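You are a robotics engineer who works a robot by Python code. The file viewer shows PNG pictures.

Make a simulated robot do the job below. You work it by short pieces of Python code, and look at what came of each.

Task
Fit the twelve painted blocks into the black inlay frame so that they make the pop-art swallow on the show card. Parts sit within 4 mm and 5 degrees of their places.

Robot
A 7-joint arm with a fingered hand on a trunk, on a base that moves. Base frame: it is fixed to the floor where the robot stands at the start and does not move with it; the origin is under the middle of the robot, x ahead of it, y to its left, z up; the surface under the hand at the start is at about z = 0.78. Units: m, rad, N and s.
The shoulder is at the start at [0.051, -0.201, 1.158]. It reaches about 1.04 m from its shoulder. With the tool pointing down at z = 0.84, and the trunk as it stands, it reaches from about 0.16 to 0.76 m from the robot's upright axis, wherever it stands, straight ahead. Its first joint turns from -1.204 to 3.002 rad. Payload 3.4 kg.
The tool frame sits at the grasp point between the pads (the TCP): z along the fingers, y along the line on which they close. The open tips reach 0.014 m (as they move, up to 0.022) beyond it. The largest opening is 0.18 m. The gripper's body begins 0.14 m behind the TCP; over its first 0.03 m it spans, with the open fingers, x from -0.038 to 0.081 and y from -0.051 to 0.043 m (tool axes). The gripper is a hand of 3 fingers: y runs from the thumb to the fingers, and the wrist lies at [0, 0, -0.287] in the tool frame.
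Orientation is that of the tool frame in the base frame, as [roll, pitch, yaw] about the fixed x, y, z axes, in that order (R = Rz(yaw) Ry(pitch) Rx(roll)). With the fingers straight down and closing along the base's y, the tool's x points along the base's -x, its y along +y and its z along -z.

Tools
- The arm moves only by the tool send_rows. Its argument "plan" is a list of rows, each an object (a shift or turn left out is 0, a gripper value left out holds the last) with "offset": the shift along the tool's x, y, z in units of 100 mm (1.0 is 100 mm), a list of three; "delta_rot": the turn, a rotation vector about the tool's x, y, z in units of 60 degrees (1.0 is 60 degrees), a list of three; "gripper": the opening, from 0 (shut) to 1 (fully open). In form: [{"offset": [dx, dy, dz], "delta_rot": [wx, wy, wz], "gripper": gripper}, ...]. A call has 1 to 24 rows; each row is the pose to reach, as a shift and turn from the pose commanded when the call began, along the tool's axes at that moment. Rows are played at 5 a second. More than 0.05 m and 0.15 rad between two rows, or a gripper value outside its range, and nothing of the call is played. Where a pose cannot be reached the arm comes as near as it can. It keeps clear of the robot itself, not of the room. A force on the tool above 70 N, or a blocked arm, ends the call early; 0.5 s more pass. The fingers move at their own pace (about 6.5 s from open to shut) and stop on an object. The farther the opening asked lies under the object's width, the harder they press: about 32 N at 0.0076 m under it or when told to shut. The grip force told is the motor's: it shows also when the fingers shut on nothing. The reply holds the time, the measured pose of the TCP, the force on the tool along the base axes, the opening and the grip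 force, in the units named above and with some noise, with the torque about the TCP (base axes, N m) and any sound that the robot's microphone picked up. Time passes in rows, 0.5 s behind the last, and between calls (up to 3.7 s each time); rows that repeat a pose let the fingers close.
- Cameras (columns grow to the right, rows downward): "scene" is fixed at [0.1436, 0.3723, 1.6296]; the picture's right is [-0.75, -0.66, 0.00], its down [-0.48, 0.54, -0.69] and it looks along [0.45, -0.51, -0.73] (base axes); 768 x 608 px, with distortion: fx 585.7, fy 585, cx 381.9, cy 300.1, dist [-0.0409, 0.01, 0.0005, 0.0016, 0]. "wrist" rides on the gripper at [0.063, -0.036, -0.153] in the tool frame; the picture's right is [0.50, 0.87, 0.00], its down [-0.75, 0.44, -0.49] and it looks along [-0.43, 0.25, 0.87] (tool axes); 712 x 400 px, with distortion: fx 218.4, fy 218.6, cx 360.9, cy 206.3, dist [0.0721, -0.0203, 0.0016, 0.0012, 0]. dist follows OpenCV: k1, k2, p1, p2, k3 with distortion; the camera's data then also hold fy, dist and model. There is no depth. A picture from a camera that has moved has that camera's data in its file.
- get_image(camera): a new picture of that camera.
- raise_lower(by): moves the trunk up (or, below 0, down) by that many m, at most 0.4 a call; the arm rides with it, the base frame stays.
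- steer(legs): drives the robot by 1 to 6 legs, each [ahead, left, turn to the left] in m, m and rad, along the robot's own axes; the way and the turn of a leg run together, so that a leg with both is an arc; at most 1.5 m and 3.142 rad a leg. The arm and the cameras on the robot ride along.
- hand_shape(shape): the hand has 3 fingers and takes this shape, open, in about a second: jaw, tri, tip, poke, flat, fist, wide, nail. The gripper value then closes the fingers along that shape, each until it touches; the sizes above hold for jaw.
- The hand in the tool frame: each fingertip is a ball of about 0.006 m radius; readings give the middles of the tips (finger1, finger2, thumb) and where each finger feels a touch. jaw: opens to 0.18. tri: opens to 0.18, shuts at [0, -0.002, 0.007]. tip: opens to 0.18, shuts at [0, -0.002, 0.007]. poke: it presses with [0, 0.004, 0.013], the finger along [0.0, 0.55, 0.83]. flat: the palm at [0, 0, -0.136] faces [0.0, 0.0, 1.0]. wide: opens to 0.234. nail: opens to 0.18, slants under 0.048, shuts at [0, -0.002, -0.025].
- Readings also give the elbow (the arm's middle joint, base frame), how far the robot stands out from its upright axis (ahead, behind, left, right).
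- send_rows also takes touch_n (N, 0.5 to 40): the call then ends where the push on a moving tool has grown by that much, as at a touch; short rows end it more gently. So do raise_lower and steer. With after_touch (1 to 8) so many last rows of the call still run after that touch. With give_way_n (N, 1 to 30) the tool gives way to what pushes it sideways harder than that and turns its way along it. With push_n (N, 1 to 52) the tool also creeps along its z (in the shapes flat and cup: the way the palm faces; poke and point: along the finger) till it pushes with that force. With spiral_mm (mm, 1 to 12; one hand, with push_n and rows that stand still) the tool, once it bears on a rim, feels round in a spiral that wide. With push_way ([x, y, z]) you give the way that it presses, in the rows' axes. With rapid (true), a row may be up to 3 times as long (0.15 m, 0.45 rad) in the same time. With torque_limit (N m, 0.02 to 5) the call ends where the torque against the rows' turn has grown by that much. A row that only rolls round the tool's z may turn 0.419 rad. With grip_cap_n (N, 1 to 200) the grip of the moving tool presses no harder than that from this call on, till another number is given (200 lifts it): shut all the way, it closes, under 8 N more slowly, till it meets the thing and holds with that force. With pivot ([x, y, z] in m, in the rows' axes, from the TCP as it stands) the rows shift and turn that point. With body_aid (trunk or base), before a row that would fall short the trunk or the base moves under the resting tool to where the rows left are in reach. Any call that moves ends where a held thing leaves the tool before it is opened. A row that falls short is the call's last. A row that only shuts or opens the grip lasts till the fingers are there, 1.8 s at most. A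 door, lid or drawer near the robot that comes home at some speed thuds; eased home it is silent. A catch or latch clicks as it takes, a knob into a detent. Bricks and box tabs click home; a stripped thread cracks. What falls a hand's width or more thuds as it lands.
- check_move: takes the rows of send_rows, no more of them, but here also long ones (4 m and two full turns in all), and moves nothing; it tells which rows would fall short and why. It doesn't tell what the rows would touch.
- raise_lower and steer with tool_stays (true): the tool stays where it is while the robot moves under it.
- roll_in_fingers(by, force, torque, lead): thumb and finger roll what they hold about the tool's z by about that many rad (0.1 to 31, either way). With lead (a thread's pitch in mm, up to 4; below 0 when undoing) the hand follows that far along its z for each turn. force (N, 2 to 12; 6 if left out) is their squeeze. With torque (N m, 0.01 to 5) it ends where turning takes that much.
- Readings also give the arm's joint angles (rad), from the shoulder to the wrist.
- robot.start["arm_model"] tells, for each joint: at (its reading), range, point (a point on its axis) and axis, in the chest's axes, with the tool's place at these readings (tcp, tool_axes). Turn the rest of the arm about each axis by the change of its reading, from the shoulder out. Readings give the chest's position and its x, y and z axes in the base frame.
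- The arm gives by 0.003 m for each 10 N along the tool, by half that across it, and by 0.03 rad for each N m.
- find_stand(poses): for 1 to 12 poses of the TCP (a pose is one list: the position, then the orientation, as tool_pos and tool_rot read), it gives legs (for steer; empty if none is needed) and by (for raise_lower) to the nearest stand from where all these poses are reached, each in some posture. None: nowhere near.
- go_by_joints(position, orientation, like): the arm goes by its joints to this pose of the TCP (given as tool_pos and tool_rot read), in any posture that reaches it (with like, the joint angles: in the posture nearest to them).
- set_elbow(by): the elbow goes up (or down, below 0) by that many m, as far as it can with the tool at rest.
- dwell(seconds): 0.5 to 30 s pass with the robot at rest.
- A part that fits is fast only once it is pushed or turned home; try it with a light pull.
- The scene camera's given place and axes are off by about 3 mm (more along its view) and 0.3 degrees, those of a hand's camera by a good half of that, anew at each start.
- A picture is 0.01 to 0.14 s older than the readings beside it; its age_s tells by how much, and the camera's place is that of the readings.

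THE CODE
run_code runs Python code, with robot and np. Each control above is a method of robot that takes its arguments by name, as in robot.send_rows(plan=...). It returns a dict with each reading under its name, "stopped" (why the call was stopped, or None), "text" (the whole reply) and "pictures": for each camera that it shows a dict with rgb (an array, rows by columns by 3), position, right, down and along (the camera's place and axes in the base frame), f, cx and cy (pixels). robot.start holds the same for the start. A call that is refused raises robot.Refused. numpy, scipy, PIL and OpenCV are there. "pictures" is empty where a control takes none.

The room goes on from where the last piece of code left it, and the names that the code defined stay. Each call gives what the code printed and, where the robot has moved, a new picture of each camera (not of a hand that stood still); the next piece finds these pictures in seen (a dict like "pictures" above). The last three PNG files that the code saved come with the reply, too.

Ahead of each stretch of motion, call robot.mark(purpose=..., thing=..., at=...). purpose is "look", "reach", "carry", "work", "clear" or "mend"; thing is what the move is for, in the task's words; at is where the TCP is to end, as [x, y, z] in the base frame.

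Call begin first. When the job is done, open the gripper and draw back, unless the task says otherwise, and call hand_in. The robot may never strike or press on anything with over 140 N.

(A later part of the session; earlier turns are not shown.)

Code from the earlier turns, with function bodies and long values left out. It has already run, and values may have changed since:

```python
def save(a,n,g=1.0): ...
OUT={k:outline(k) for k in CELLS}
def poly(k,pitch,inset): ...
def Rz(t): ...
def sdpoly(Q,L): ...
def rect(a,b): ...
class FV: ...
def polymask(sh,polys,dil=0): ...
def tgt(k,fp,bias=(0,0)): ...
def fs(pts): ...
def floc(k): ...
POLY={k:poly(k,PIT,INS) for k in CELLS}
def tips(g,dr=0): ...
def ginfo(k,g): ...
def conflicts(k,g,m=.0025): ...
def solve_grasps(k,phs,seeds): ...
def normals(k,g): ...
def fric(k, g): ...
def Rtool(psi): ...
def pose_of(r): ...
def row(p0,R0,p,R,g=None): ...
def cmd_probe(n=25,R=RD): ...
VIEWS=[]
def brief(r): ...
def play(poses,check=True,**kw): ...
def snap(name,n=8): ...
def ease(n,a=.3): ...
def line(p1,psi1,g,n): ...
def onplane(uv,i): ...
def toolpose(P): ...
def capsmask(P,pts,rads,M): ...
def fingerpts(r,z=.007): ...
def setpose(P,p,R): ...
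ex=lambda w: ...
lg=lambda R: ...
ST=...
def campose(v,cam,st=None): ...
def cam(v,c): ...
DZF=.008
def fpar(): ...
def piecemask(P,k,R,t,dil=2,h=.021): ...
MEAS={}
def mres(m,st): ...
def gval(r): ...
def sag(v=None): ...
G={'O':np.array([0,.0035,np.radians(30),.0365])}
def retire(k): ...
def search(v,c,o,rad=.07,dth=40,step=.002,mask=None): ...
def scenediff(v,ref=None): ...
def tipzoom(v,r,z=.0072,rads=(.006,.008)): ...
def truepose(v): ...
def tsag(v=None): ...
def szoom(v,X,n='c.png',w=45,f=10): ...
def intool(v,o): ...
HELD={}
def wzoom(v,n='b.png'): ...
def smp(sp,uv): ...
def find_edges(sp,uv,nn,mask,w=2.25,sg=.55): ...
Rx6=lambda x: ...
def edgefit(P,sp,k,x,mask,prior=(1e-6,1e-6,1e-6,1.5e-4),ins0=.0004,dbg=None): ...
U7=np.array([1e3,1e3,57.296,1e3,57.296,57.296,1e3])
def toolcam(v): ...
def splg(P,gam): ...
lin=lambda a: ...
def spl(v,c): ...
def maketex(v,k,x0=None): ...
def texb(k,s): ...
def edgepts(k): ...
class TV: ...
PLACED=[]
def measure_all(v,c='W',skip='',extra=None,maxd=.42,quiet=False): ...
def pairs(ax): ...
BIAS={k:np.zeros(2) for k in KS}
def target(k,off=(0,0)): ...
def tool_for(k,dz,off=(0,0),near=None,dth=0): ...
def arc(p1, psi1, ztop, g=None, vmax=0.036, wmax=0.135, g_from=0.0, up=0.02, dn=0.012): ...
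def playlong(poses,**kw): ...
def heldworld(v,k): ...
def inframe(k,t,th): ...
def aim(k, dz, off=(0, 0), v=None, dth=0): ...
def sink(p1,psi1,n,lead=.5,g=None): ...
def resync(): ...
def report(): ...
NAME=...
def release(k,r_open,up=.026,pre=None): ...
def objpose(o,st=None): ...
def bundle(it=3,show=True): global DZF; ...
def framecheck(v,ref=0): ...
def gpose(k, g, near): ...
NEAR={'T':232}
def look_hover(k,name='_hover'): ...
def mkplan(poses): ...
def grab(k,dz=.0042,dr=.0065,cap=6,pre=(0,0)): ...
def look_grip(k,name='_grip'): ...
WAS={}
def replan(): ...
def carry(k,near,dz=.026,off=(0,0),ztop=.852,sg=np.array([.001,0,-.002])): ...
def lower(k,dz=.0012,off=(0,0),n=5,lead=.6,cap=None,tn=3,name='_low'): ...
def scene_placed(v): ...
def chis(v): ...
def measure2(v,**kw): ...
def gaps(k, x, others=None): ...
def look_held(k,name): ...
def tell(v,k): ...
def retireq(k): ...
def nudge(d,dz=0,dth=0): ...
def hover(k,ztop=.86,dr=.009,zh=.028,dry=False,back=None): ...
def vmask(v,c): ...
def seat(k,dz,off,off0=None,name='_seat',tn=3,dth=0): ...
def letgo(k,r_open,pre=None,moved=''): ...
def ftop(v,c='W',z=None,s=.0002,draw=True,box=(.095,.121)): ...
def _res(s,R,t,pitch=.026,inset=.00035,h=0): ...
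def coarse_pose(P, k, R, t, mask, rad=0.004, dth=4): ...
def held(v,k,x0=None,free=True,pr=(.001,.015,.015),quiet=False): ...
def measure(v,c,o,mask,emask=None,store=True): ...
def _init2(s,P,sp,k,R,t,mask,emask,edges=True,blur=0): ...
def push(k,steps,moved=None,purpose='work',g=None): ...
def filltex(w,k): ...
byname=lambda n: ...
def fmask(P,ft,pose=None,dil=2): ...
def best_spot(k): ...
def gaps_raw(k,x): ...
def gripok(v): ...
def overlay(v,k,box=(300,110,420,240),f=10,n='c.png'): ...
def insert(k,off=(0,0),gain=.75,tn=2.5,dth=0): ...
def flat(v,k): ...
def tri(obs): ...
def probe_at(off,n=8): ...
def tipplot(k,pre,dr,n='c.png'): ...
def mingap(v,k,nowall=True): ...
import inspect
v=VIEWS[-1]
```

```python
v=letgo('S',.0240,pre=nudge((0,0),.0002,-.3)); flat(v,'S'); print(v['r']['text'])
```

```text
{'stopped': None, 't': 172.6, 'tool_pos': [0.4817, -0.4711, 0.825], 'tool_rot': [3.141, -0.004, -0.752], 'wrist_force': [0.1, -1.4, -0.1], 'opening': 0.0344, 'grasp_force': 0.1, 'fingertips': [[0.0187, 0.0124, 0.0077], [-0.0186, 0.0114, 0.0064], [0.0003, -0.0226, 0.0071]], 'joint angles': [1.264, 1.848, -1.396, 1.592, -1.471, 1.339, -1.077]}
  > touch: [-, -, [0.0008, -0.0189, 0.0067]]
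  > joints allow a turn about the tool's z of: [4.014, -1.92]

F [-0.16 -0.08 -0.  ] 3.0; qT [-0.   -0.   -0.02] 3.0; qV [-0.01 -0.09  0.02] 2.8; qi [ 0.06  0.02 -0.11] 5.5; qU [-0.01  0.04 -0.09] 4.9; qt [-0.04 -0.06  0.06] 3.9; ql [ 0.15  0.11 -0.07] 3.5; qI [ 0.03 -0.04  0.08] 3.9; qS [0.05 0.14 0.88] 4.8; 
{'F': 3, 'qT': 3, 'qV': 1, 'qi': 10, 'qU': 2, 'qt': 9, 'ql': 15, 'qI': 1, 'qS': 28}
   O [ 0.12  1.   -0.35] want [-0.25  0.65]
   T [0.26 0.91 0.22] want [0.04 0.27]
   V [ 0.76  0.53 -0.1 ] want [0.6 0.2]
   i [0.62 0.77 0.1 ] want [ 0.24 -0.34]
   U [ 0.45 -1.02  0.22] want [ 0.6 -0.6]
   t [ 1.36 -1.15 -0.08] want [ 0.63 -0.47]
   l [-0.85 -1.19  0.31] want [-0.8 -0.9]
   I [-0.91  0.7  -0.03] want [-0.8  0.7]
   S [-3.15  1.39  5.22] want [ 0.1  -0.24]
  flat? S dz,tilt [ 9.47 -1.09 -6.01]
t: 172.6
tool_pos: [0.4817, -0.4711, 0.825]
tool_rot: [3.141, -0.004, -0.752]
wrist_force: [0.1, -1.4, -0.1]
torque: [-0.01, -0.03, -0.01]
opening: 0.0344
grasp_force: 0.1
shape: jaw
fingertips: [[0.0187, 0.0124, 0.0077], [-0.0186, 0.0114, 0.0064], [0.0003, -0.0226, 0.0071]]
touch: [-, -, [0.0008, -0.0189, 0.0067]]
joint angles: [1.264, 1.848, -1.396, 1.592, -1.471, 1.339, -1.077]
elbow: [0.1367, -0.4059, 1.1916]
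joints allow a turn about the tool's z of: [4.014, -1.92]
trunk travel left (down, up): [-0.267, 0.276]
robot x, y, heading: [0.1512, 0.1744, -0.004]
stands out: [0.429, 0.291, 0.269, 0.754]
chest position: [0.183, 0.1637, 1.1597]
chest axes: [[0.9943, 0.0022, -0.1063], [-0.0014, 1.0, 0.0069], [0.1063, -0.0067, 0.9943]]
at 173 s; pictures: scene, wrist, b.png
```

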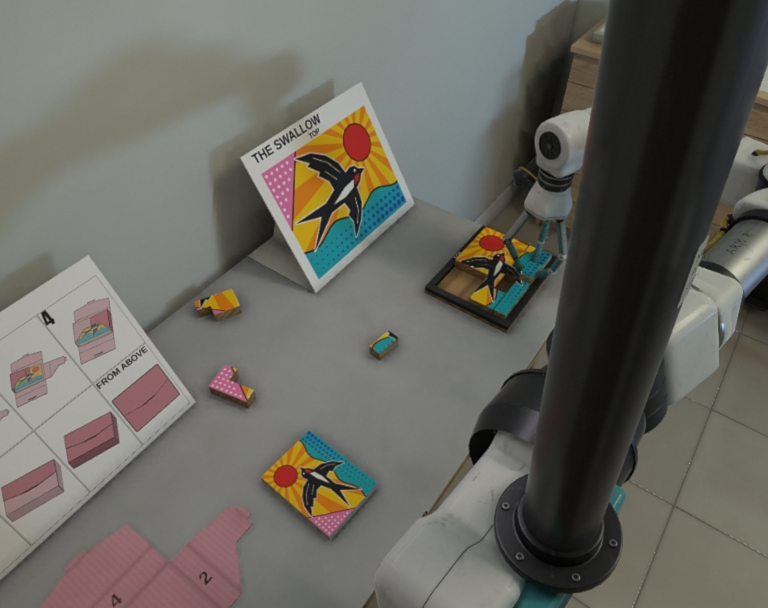

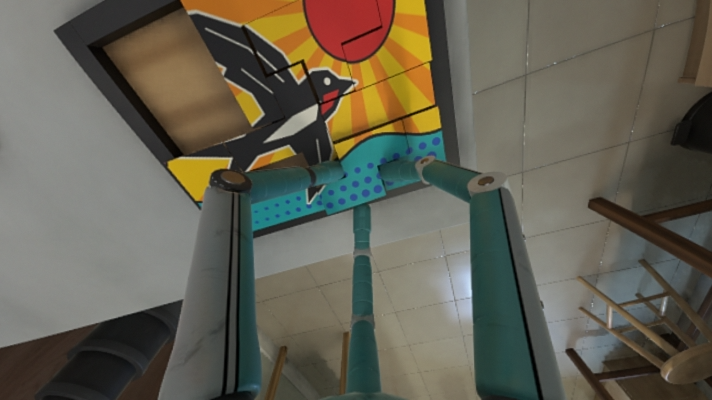

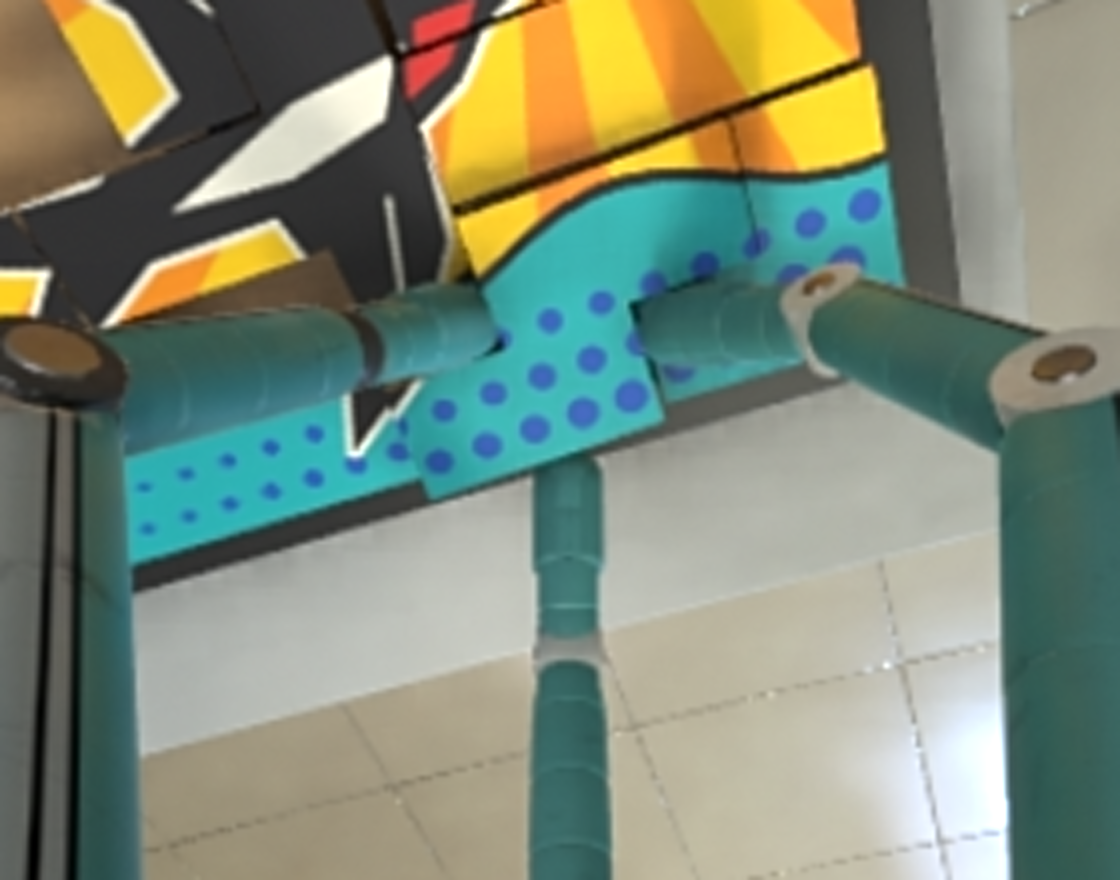

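```python
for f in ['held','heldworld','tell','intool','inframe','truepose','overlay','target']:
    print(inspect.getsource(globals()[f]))
PLACED.remove('S')
for key in list(MEAS):
    if key[2]=='qS': MEAS.pop(key)
bundle(2,show=False)
v=VIEWS[-1]
hS=HELD['S'].copy()
HELD['S']=held(v,'S',held(v,'S',quiet=True))
t,R=heldworld(v,'S'); measure2(v,skip='S',extra=piecemask(cam(v,'W'),'S',R,t,dil=4,h=.022)); tell(v,'S'); report()
```

```text
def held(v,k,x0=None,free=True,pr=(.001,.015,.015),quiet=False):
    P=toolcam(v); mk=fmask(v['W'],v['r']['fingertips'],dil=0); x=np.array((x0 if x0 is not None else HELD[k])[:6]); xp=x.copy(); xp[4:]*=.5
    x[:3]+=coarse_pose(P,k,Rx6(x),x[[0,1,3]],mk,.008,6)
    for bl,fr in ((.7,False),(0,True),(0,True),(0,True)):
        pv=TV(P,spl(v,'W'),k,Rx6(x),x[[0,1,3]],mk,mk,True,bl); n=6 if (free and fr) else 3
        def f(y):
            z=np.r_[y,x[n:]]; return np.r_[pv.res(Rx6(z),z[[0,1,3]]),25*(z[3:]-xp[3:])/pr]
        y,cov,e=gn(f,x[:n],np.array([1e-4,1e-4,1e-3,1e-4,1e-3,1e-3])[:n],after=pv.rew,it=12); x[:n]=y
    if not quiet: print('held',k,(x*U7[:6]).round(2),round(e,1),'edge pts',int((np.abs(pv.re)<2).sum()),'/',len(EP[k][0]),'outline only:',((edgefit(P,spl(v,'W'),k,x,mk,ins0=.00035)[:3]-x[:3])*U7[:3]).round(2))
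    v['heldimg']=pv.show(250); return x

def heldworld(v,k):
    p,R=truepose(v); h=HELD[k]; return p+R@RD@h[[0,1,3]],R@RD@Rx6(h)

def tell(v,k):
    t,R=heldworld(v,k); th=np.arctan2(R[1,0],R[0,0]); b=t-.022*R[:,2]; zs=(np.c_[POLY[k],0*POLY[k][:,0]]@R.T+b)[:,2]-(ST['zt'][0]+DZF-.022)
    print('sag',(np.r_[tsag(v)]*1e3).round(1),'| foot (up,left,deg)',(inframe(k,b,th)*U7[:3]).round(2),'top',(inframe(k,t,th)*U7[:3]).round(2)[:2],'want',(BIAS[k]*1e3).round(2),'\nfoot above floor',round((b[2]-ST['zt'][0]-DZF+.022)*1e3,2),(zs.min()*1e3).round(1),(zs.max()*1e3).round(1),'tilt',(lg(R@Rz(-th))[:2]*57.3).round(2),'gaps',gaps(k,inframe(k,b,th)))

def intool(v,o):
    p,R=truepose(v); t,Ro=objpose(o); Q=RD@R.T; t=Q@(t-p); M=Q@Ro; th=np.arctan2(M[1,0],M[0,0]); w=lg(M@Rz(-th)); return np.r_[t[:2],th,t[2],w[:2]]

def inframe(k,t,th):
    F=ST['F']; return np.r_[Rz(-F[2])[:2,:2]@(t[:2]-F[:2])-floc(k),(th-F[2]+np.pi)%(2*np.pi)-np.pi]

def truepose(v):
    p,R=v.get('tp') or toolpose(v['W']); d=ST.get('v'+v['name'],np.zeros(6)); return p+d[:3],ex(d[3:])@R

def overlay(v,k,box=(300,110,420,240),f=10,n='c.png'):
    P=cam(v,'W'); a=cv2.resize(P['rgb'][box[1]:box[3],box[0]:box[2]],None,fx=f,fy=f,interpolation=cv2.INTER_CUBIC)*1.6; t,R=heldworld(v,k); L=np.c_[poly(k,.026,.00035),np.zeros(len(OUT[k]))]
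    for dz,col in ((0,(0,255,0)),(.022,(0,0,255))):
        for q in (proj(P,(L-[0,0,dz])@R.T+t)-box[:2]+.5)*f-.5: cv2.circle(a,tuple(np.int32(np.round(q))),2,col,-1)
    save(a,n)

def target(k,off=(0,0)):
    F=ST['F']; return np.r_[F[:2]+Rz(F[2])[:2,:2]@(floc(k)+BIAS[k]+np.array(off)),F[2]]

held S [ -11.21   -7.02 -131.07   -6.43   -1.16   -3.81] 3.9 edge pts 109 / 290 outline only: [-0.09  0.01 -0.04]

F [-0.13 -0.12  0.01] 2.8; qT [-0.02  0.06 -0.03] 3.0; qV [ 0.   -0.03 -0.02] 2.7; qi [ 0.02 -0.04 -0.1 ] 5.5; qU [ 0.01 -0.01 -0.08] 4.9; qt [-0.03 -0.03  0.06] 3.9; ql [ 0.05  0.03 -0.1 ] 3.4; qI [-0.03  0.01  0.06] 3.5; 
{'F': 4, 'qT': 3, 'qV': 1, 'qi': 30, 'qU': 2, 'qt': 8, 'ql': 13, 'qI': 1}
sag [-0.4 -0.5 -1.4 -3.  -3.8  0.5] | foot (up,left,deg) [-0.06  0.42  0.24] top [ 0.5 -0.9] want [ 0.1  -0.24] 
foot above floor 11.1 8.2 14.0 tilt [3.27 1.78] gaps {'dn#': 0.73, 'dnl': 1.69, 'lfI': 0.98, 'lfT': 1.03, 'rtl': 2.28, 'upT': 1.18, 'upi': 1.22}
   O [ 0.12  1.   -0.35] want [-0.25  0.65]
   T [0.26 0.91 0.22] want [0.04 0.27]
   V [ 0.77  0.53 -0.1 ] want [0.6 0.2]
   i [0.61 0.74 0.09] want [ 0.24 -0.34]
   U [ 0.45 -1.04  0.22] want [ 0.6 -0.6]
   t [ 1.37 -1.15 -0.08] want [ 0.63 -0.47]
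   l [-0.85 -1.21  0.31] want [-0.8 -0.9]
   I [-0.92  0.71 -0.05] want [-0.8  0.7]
at 173 s; pictures: none, as the robot has not moved
```

```python
for vv in VIEWS[-3:]:
    p,R=truepose(vv); F=ST['F']; print(vv['name'],(Rz(-F[2])@(p-np.r_[F[:2],ST['zt'][0]+DZF-.022])*1e3).round(2),(vv['cmd']['p']*1e3).round(2),np.degrees(vv['cmd']['psi']).round(2))
def tipsin(v,k):
    p,R=truepose(v); t,Rb=heldworld(v,k); T=np.array(v['r']['fingertips'])@R.T+p; L=(T-t)@Rb
    print('tips in block',(L*1e3).round(1),'clear',(sdpoly(L[:,:2],poly(k,.026,.00035))*1e3).round(2),'z over floor',((T[:,2]-(ST['zt'][0]+DZF-.022))*1e3).round(1))
tipsin(v,'S'); print(POLY['S']*1e3)
overlay(v,'S')
```

```text
S_low56 [-64.4  -36.57  50.28] [ 482.07 -470.94  835.19] 137.53
S_in57 [-63.37 -35.69  40.02] [ 482.16 -470.5   825.01] 137.28
S_open [-64.2  -36.08  39.43] [ 482.16 -470.5   825.21] 136.98
tips in block [[ -9.7 -18.5  -0.4]
 [-33.5  10.3  -1.6]
 [  4.6  18.4  -1.7]] clear [5.81 7.8  4.96] z over floor [31.8 32.9 32.3]
[[ -0.5  38.5]
 [-25.5  38.5]
 [-25.5 -12.5]
 [  0.5 -12.5]
 [  0.5 -38.5]
 [ 25.5 -38.5]
 [ 25.5  12.5]
 [ -0.5  12.5]]
at 173 s; pictures: c.png
```

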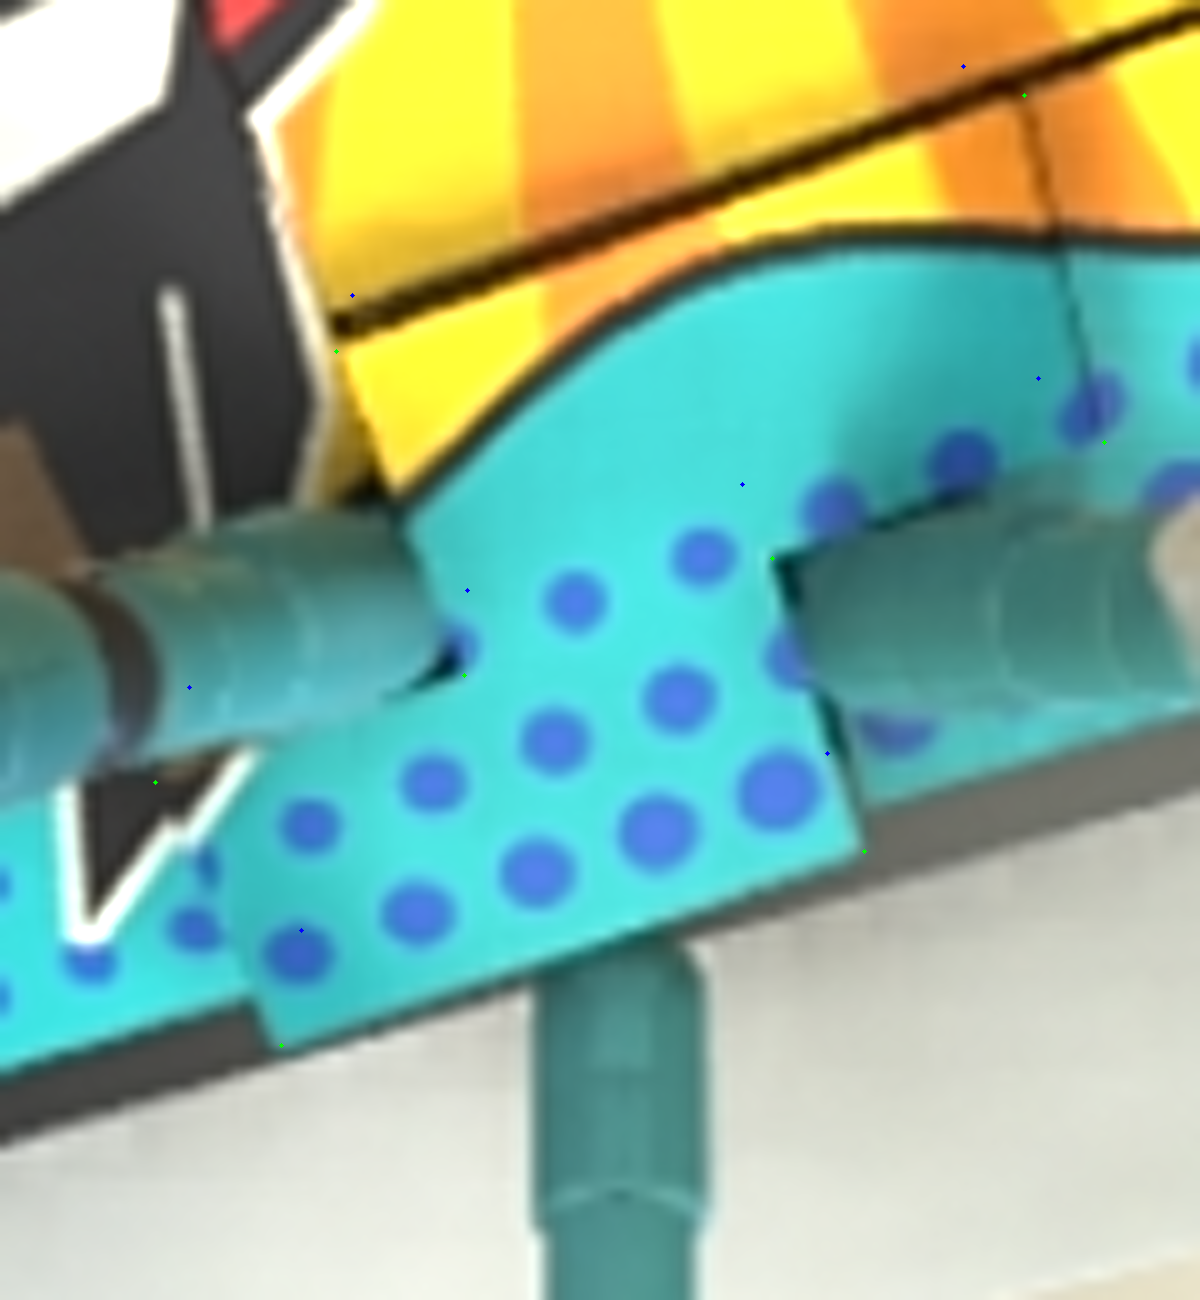

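```python
p,psi=nudge((.0014,.0004),0,0); robot.mark(purpose='clear',thing=NAME['S'],at=p.tolist())
r=play([(p,psi,gval(.0268))]*2)
v=snap('S_open2')
x=target('S'); ST['qS']=x.copy(); x0=intool(v,'qS'); xa=held(v,'S',x0,pr=(.004,.05,.05)); print(((xa-x0)*U7[:6]).round(2)); wzoom(v)
```

```text
{'stopped': None, 't': 173.5, 'tool_pos': [0.484, -0.4706, 0.8249], 'tool_rot': [3.141, -0.004, -0.752], 'wrist_force': [-0.3, 0.1, 0.6], 'opening': 0.0415, 'grasp_force': 0.1, 'fingertips': [[0.0231, 0.0134, 0.008], [-0.0238, 0.0122, 0.0071], [-0.0001, -0.027, 0.0069]], 'joint angles': [1.262, 1.843, -1.395, 1.588, -1.471, 1.34, -1.073]}
  > joints allow a turn about the tool's z of: [4.014, -1.92]
held S [ -11.27   -7.34 -131.14  -12.38    7.39   -7.95] 3.7 edge pts 153 / 290 outline only: [ 0.08 -0.01 -0.05]
[-1.43 -1.21  0.17  3.66  7.36 -7.65]
at 174 s; pictures: scene, wrist, b.png
```

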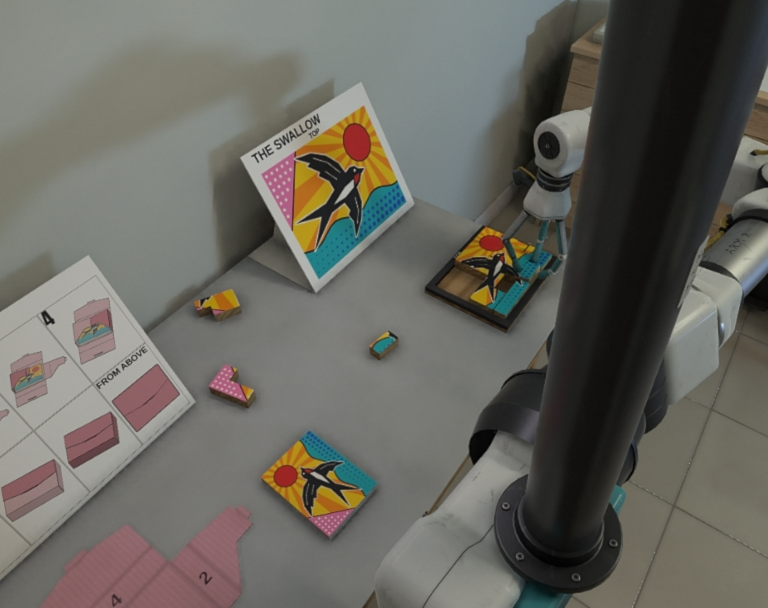

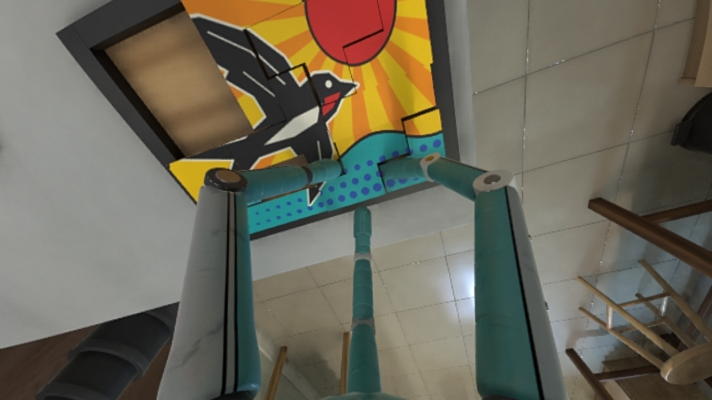

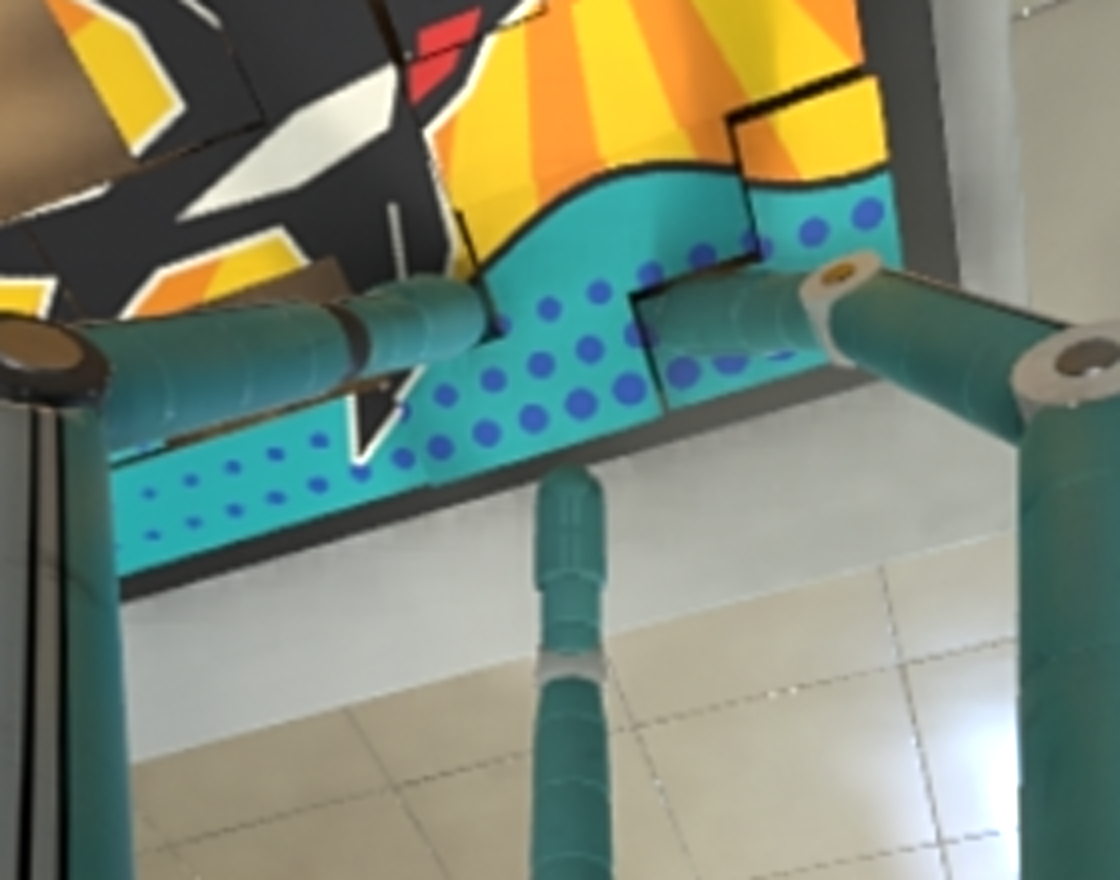

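```python
xa=held(v,'S',xa*np.r_[1,1,1,1,1,1],pr=(.02,.5,.5)); HELD['S']=xa
t,R=heldworld(v,'S'); 
for j in 'iTl': retireq(j)
measure2(v,skip='S',extra=piecemask(cam(v,'W'),'S',R,t,dil=2,h=.001)); tell(v,'S'); report(); tipsin(v,'S')
def corners(v,k):
    t,R=heldworld(v,k); F=ST['F']; L=np.c_[poly(k,.026,.00035),np.zeros(len(OUT[k]))]
    for dz in (0,.022):
        W=(L-[0,0,dz])@R.T+t; print(((W-np.r_[F[:2],ST['zt'][0]+DZF-.022])@Rz(F[2])*1e3).round(1))
corners(v,'S'); overlay(v,'S'); save(v['heldimg'],'a.png',1.3)
```

```text
held S [ -11.2    -7.3  -131.11  -12.8     8.61   -8.76] 3.6 edge pts 157 / 290 outline only: [ 0.06 -0.03 -0.06]

F [-0.12  0.04 -0.02] 2.9; qT [-0.01 -0.04  0.03] 2.8; qV [-0.02 -0.05  0.02] 2.7; qi [ 0.16 -0.08 -0.09] 5.6; qU [ 0.03  0.16 -0.02] 4.7; qt [-0.04 -0.   -0.03] 3.7; ql [-0.01  0.06  0.01] 3.7; qI [ 0.07 -0.04  0.06] 3.6; 
{'F': 2, 'qT': 3, 'qV': 0, 'qi': 24, 'qU': 3, 'qt': 6, 'ql': 5, 'qI': 1}
sag [-0.1 -0.5 -1.8 -2.7 -4.5  0.4] | foot (up,left,deg) [-2.16 -0.15  0.22] top [ 2.42 -0.42] want [ 0.1  -0.24] 
foot above floor 4.85 -1.0 10.7 tilt [-0.49 12.02] gaps {'dn#': -1.36, 'dnl': -0.45, 'lfI': 1.56, 'lfT': 1.7, 'rtl': 1.67, 'upT': 3.51, 'upi': 3.8}
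   O [ 0.12  1.01 -0.35] want [-0.25  0.65]
   T [0.49 1.02 0.25] want [0.04 0.27]
   V [ 0.77  0.53 -0.1 ] want [0.6 0.2]
   i [ 1.17  0.92 -0.37] want [ 0.24 -0.34]
   U [ 0.47 -1.02  0.24] want [ 0.6 -0.6]
   t [ 1.37 -1.14 -0.08] want [ 0.63 -0.47]
   l [-0.84 -1.17  0.29] want [-0.8 -0.9]
   I [-0.91  0.72 -0.06] want [-0.8  0.7]
tips in block [[ -8.7 -22.5   3.4]
 [-38.   13.6  -2.7]
 [  6.   21.6   7. ]] clear [ 9.   12.38  6.38] z over floor [31.2 31.9 32.2]
[[-50.   -0.8  26.9]
 [-74.7  -0.9  32.2]
 [-74.7 -52.2  31.5]
 [-49.2 -52.1  26.1]
 [-49.2 -78.1  25.8]
 [-24.4 -78.   20.5]
 [-24.5 -26.7  21.2]
 [-49.9 -26.8  26.6]]
[[-54.5  -0.5   5.4]
 [-79.3  -0.6  10.7]
 [-79.2 -51.9  10. ]
 [-53.8 -51.8   4.6]
 [-53.8 -77.8   4.3]
 [-29.  -77.7  -1. ]
 [-29.1 -26.4  -0.3]
 [-54.5 -26.5   5.1]]
at 174 s; pictures: c.png, a.png
```

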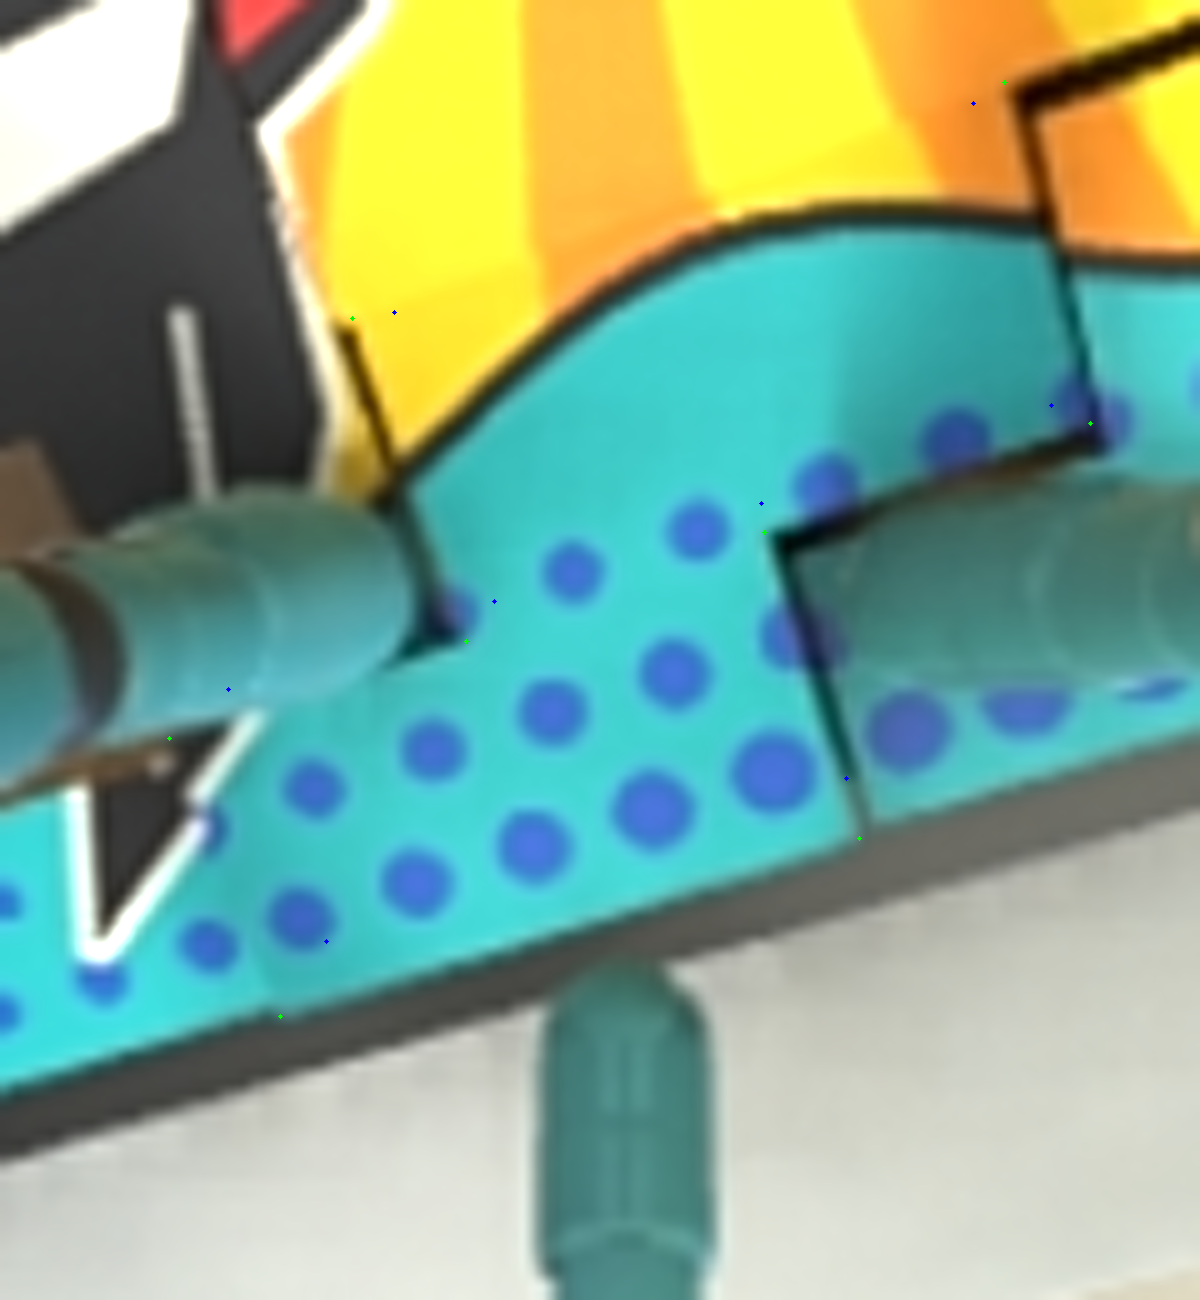

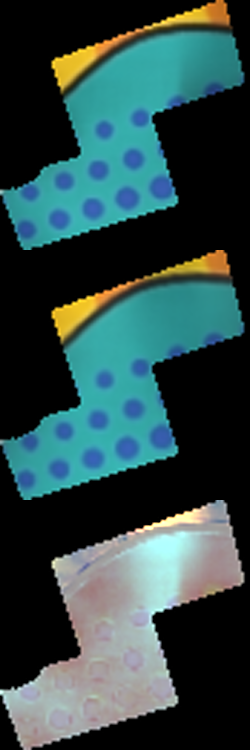

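```python
ps=[nudge((d*1e-3,0),0,0) for d in (1.4,2.4,3.0,3.5,3.9,4.2)]
robot.mark(purpose='mend',thing=NAME['S'],at=ps[-1][0].tolist())
r=play([(p,psi,None) for p,psi in ps],touch_n=3.5)
if r['stopped']: resync()
def lookS(name,moved='iTUtV'):
    v=snap(name); x0=intool(v,'qS'); best=None
    for j in moved: retireq(j)
    xa=held(v,'S',HELD['S'],pr=(.02,.5,.5)); xa=held(v,'S',xa,pr=(.02,.5,.5)); xb=held(v,'S',x0,pr=(.02,.5,.5)); HELD['S']=xa
    t,R=heldworld(v,'S'); measure2(v,skip='S',extra=piecemask(cam(v,'W'),'S',R,t,dil=2,h=.001)); tell(v,'S'); report(); tipsin(v,'S'); corners(v,'S'); wzoom(v); return v
v=lookS('S_push')
```

```text
{'stopped': None, 't': 175.1, 'tool_pos': [0.4882, -0.4709, 0.8253], 'tool_rot': [3.141, -0.004, -0.752], 'wrist_force': [-0.3, 0.4, 0.1], 'opening': 0.0402, 'grasp_force': 0.0, 'fingertips': [[0.0231, 0.0134, 0.008], [-0.0244, 0.014, 0.0078], [-0.0001, -0.027, 0.0069]], 'joint angles': [1.26, 1.833, -1.388, 1.578, -1.475, 1.346, -1.073]}
  > touch: [[0.0219, 0.0154, 0.015], -, -]
  > joints allow a turn about the tool's z of: [4.014, -1.92]
held S [  -7.45   -4.   -130.19  -17.47   -0.15   -0.4 ] 3.7 edge pts 108 / 290 outline only: [ 0.08  0.   -0.03]
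held S [  -7.45   -4.   -130.19  -17.47   -0.14   -0.4 ] 3.7 edge pts 109 / 290 outline only: [ 0.08  0.   -0.04]
held S [  -7.45   -4.   -130.19  -17.47   -0.14   -0.39] 3.7 edge pts 109 / 290 outline only: [ 0.08  0.   -0.04]

F [-0.05 -0.07  0.05] 2.7; qT [-0.01  0.03 -0.01] 2.8; qV [0.02 0.03 0.03] 2.8; qi [ 0.05 -0.09 -0.18] 5.5; qU [-0.   -0.02 -0.05] 4.6; qt [-0.04 -0.    0.03] 3.7; ql [-0.04 -0.   -0.08] 3.5; qI [-0.02  0.04  0.03] 3.5; 
{'F': 3, 'qT': 1, 'qV': 0, 'qi': 9, 'qU': 2, 'qt': 5, 'ql': 3, 'qI': 3}
sag [-0.1 -1.5 -1.3 -4.3 -4.7 -0.2] | foot (up,left,deg) [ 1.63 -0.76  1.05] top [ 1.6 -0.8] want [ 0.1  -0.24] 
foot above floor 0.15 0.1 0.2 tilt [ 0.13 -0.08] gaps {'dn#': 1.87, 'dnl': 3.57, 'lfI': 2.2, 'lfT': 2.01, 'rtl': 0.71, 'upT': 0.2, 'upi': -0.01}
   O [ 0.12  1.01 -0.35] want [-0.25  0.65]
   T [0.76 1.09 0.27] want [0.04 0.27]
   V [ 0.72  0.59 -0.18] want [0.6 0.2]
   i [ 1.67  0.86 -0.16] want [ 0.24 -0.34]
   U [ 0.83 -0.95  0.26] want [ 0.6 -0.6]
   t [ 1.36 -1.05 -0.16] want [ 0.63 -0.47]
   l [-0.85 -1.14  0.27] want [-0.8 -0.9]
   I [-0.91  0.76 -0.08] want [-0.8  0.7]
tips in block [[ -3.2 -23.1   9.6]
 [-34.3  12.8   9.5]
 [ 12.7  20.7  10.5]] clear [3.56 8.67 8.03] z over floor [31.7 31.6 32.7]
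[[-51.5  -1.2  22.2]
 [-76.8  -1.6  22.2]
 [-75.8 -52.9  22.1]
 [-49.8 -52.4  22.1]
 [-49.3 -78.4  22.1]
 [-24.1 -78.   22.1]
 [-25.  -26.7  22.2]
 [-51.  -27.2  22.2]]
[[-51.4  -1.1   0.2]
 [-76.7  -1.6   0.2]
 [-75.8 -52.9   0.1]
 [-49.8 -52.4   0.1]
 [-49.3 -78.4   0.1]
 [-24.  -77.9   0.1]
 [-25.  -26.6   0.2]
 [-50.9 -27.1   0.2]]
at 175 s; pictures: scene, wrist, b.png
```

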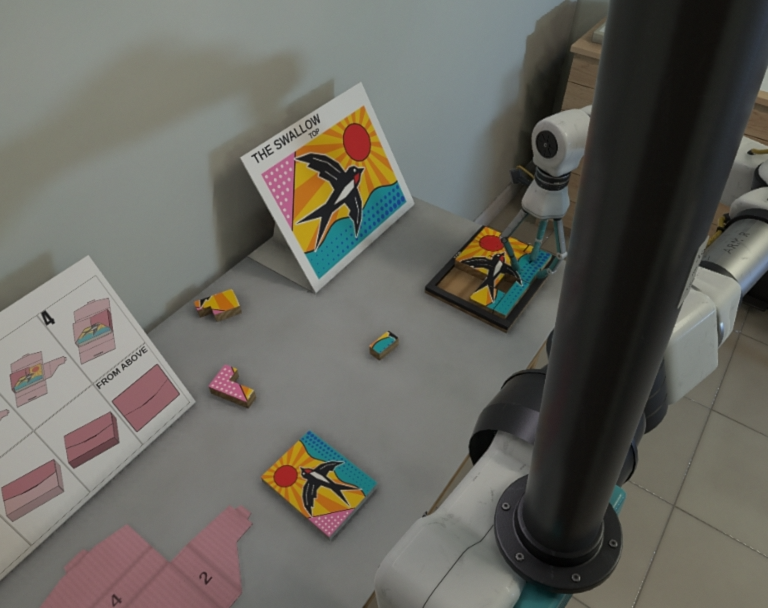

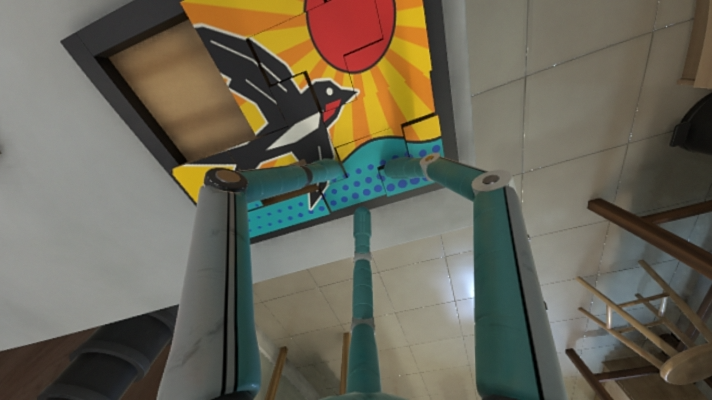

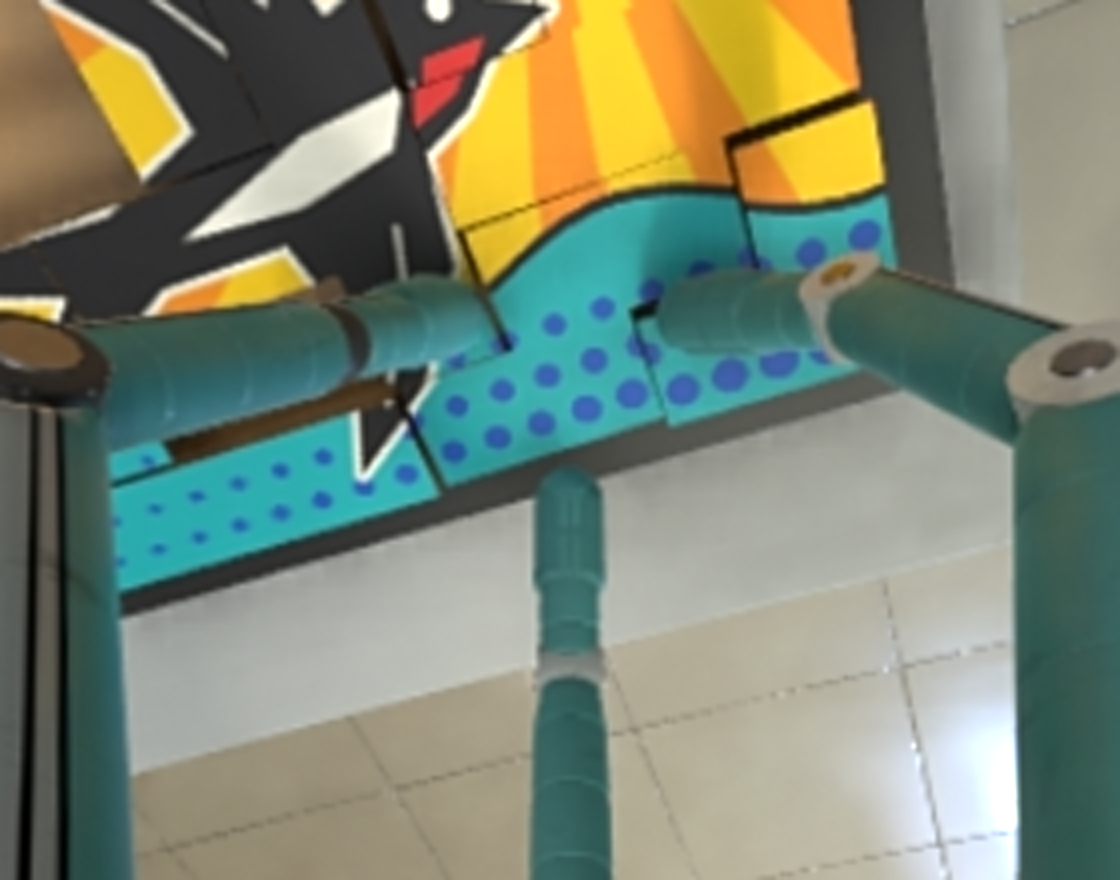

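```python
t,R=heldworld(v,'S'); ST['qS']=np.r_[t[:2],np.arctan2(R[1,0],R[0,0])]; PLACED.append('S'); measure2(v); report()
for k in 'OTitI': print(k,(WAS[k]*U7[:6]).round(1),(HELD[k]*U7[:6]).round(1))
for k in 'DLP': print(k,scene_placed.__name__ if 0 else '',(ST['p'+k]*U7[:3]).round(1))
best_spot('D')
G['D']=np.array([-.006,0,0,.0228]); NEAR['D']=88; tipplot('D',(0,0),.008,'a.png'); hover('D',dry=True)
G['D']=np.array([0,-.010,np.radians(270),.021]); NEAR['D']=-2; tipplot('D',(0,0),.008); hover('D',dry=True)
for vv in VIEWS:
    if vv['name'].endswith('_grip'): print(vv['name'],vv['r']['fingertips'],vv['r']['grasp_force'])
```

```text
F [-0.05 -0.02  0.04] 3.2; qT [-0.02  0.03 -0.  ] 2.8; qV [0.02 0.02 0.04] 2.8; qi [ 0.01 -0.08 -0.12] 5.5; qU [ 0.    0.   -0.03] 4.6; qt [-0.03 -0.    0.03] 3.7; ql [-0.02  0.04 -0.08] 3.6; qI [-0.01  0.09  0.02] 3.5; 
{'F': 3, 'qT': 1, 'qV': 0, 'qi': 7, 'qU': 2, 'qt': 5, 'ql': 3, 'qI': 4}
   O [ 0.12  1.01 -0.35] want [-0.25  0.65]
   T [0.79 1.11 0.28] want [0.04 0.27]
   V [ 0.75  0.63 -0.17] want [0.6 0.2]
   i [ 1.71  0.88 -0.19] want [ 0.24 -0.34]
   U [ 0.88 -0.92  0.28] want [ 0.6 -0.6]
   t [ 1.4  -1.02 -0.15] want [ 0.63 -0.47]
   l [-0.83 -1.16  0.23] want [-0.8 -0.9]
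   I [-0.91  0.76 -0.08] want [-0.8  0.7]
   S [ 1.6  -0.8   1.05] want [ 0.1  -0.24]
Traceback (most recent call last):
  File "code88", line 2, in <module>
    for k in 'OTitI': print(k,(WAS[k]*U7[:6]).round(1),(HELD[k]*U7[:6]).round(1))
                               ~~~^^^
KeyError: 'O'
at 175 s; pictures: none, as the robot has not moved
```

```python
for k in 'OTitI': print(k,(WAS[k]*U7[:6]).round(1) if k in WAS else None,(HELD[k]*U7[:6]).round(1) if k in HELD else None)
for k in 'DLP': print(k,(ST['p'+k]*U7[:3]).round(1))
best_spot('D')
G['D']=np.array([-.006,0,0,.0228]); NEAR['D']=88; tipplot('D',(0,0),.008,'a.png'); hover('D',dry=True)
G['D']=np.array([0,-.010,np.radians(270),.021]); NEAR['D']=-2; tipplot('D',(0,0),.008); hover('D',dry=True)
for vv in VIEWS:
    if 'grip' in vv['name']: print(vv['name'],vv['r']['fingertips'],vv['r']['grasp_force'])
print(NAME)
```

```text
O None [-0.3  3.9  0.7 -4.   0.2  0. ]
T [-0.8  9.3  0.  -1.1  0.  -0.3] [-0.7  9.2 -0.9  0.3 -0.2  0.3]
i [  1.1  -5.8 -90.1  -3.1  -0.2   0. ] [  0.8  -8.9 -91.7  -1.6  -2.    1.7]
t [  0.5  -0.1 -89.7  -4.3   0.1  -0.2] [ -0.   -0.7 -90.2  -3.    0.5  -0.7]
I [  9.7  -6.2 -90.2  -3.3   0.2  -0.3] [  9.4  -8.1 -90.3  -2.6   2.    1. ]
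D [ 587.4 -137.1   -2.2]
L [724.1 109.5  17.8]
P [894.9   0.5  69. ]
best D [-0.14  1.03  0.  ] {'dnI': 1.47, 'lfO': 0.68, 'rtT': 0.69, 'upT': 1.39}
clearance [7.2 3.1 3.1]
16 87.8 every row is in reach
clearance [8.4 7.2 7.2]
25 -2.2 every row is in reach
O_grip [[0.0292, 0.0154, 0.0075], [-0.0307, 0.0146, 0.0074], [-0.0002, -0.027, 0.0045]] 9.9
T_grip [[0.0176, 0.011, 0.0072], [-0.017, 0.0106, 0.0071], [0.0003, -0.0225, 0.0072]] 6.5
V_grip [[0.018, 0.0107, 0.0074], [-0.0175, 0.0111, 0.0066], [-0.0003, -0.0182, 0.0063]] 6.2
i_grip [[0.0157, 0.0107, 0.0077], [-0.0182, 0.0106, 0.0071], [-0.0001, -0.0245, 0.0071]] 6.9
U_grip [[0.0167, 0.0096, 0.0064], [-0.0183, 0.0102, 0.0074], [0.0, -0.0198, 0.0072]] 7.9
t_grip [[0.0174, 0.0102, 0.0064], [-0.0181, 0.0112, 0.0061], [0.0001, -0.0217, 0.0073]] 7.6
l_grip [[0.0177, 0.01, 0.0069], [-0.0161, 0.0097, 0.0069], [0.0, -0.0198, 0.0066]] 6.9
I_grip [[0.0182, 0.011, 0.007], [-0.015, 0.0102, 0.0071], [0.0003, -0.0248, 0.0078]] 7.6
S_grip [[0.0174, 0.0112, 0.0067], [-0.0164, 0.0098, 0.0062], [0.0002, -0.0198, 0.006]] 5.1
{'O': 'square block with the tail', 'T': 'T block with the body', 'V': 'V block with the upper wing', 'i': 'short bar with sun rays', 'U': 'U block with the sun', 't': 'small T block with the head', 'l': 'small corner block of sea', 'L': 'pink L block', 'I': 'long bar of sea', 'P': 'P block with the wing tip', 'D': 'two-cell block with the wave', 'S': 'S block of sea'}
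at 175 s; pictures: scene, wrist, a.png, c.png
```

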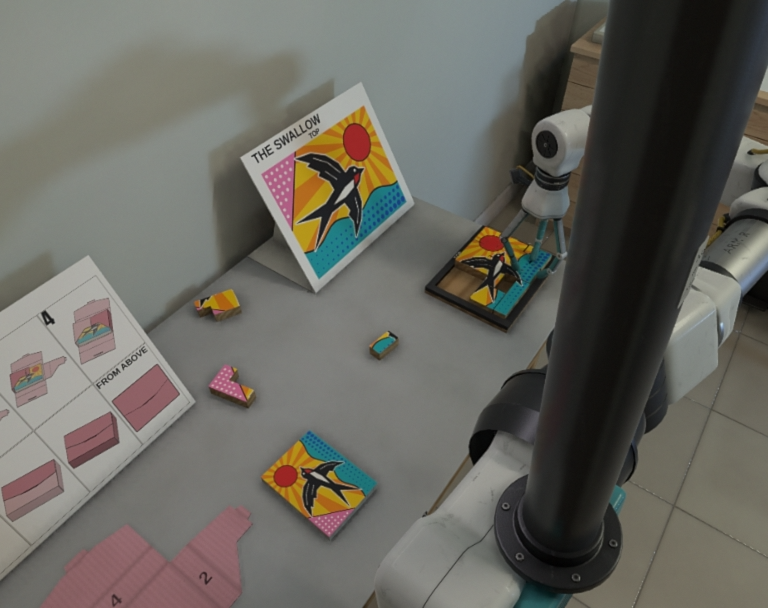

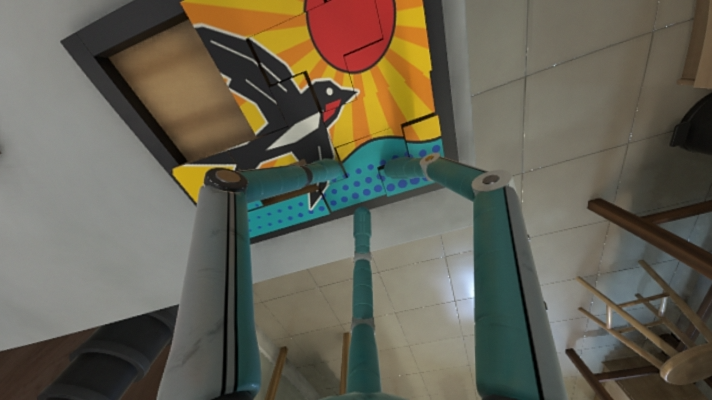

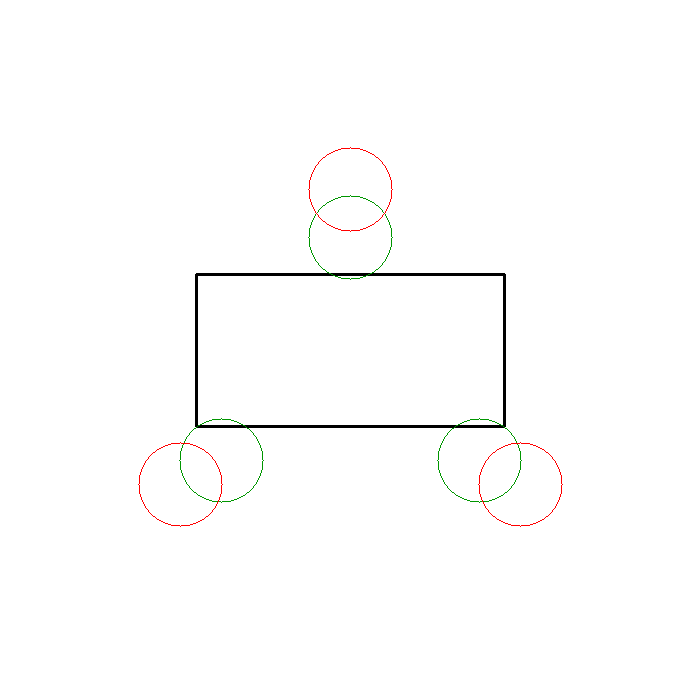

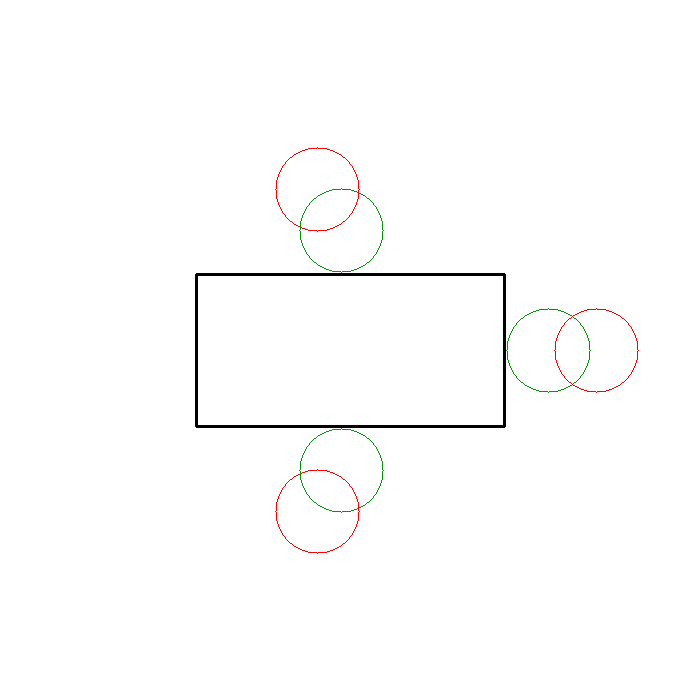

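```python
G['D']=np.array([0,-.011,np.radians(270),.021]); NEAR['D']=-2; BIAS['D']=np.array([-.00025,.00103])
v=hover('D',dr=.008)
```

```text
25 -2.2 every row is in reach
{'stopped': None, 't': 178.3, 'tool_pos': [0.5363, -0.3107, 0.8626], 'tool_rot': [-3.138, -0.006, -1.969], 'wrist_force': [-0.4, 0.6, -0.8], 'opening': 0.0452, 'grasp_force': 0.1, 'fingertips': [[0.025, 0.0146, 0.0067], [-0.025, 0.0144, 0.0083], [-0.0001, -0.0294, 0.0068]], 'joint angles': [1.255, 1.677, -1.197, 1.894, -1.557, 1.513, 0.623]}
  > joints allow a turn about the tool's z of: [2.269, -3.491]
{'stopped': None, 't': 181.3, 'tool_pos': [0.5868, -0.15, 0.8272], 'tool_rot': [-3.14, -0.002, 3.106], 'wrist_force': [0.1, -0.8, -0.2], 'opening': 0.0452, 'grasp_force': 0.1, 'fingertips': [[0.025, 0.0146, 0.0067], [-0.025, 0.0144, 0.0083], [-0.0001, -0.0294, 0.0068]], 'joint angles': [1.302, 1.3, -1.25, 1.988, -1.681, 1.576, 2.278]}
  > joints allow a turn about the tool's z of: [0.698, -5.236]
search 30.9 [-2.  0.  0.]
F [-1.66  0.28  0.08] 2.5; pD [-1.94 -0.27 -0.03] 1.4; 
   edges [(48, -0.0), (22, 0.19), (24, -0.07), (28, 0.02)]
tex D [-0.07  0.01 -0.02  0.    0.    0.    0.35]

sag [ 1.4  0.5 -1.  -0.7  3.8  1.2]
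at 181 s; pictures: scene, wrist, a.png, b.png
```

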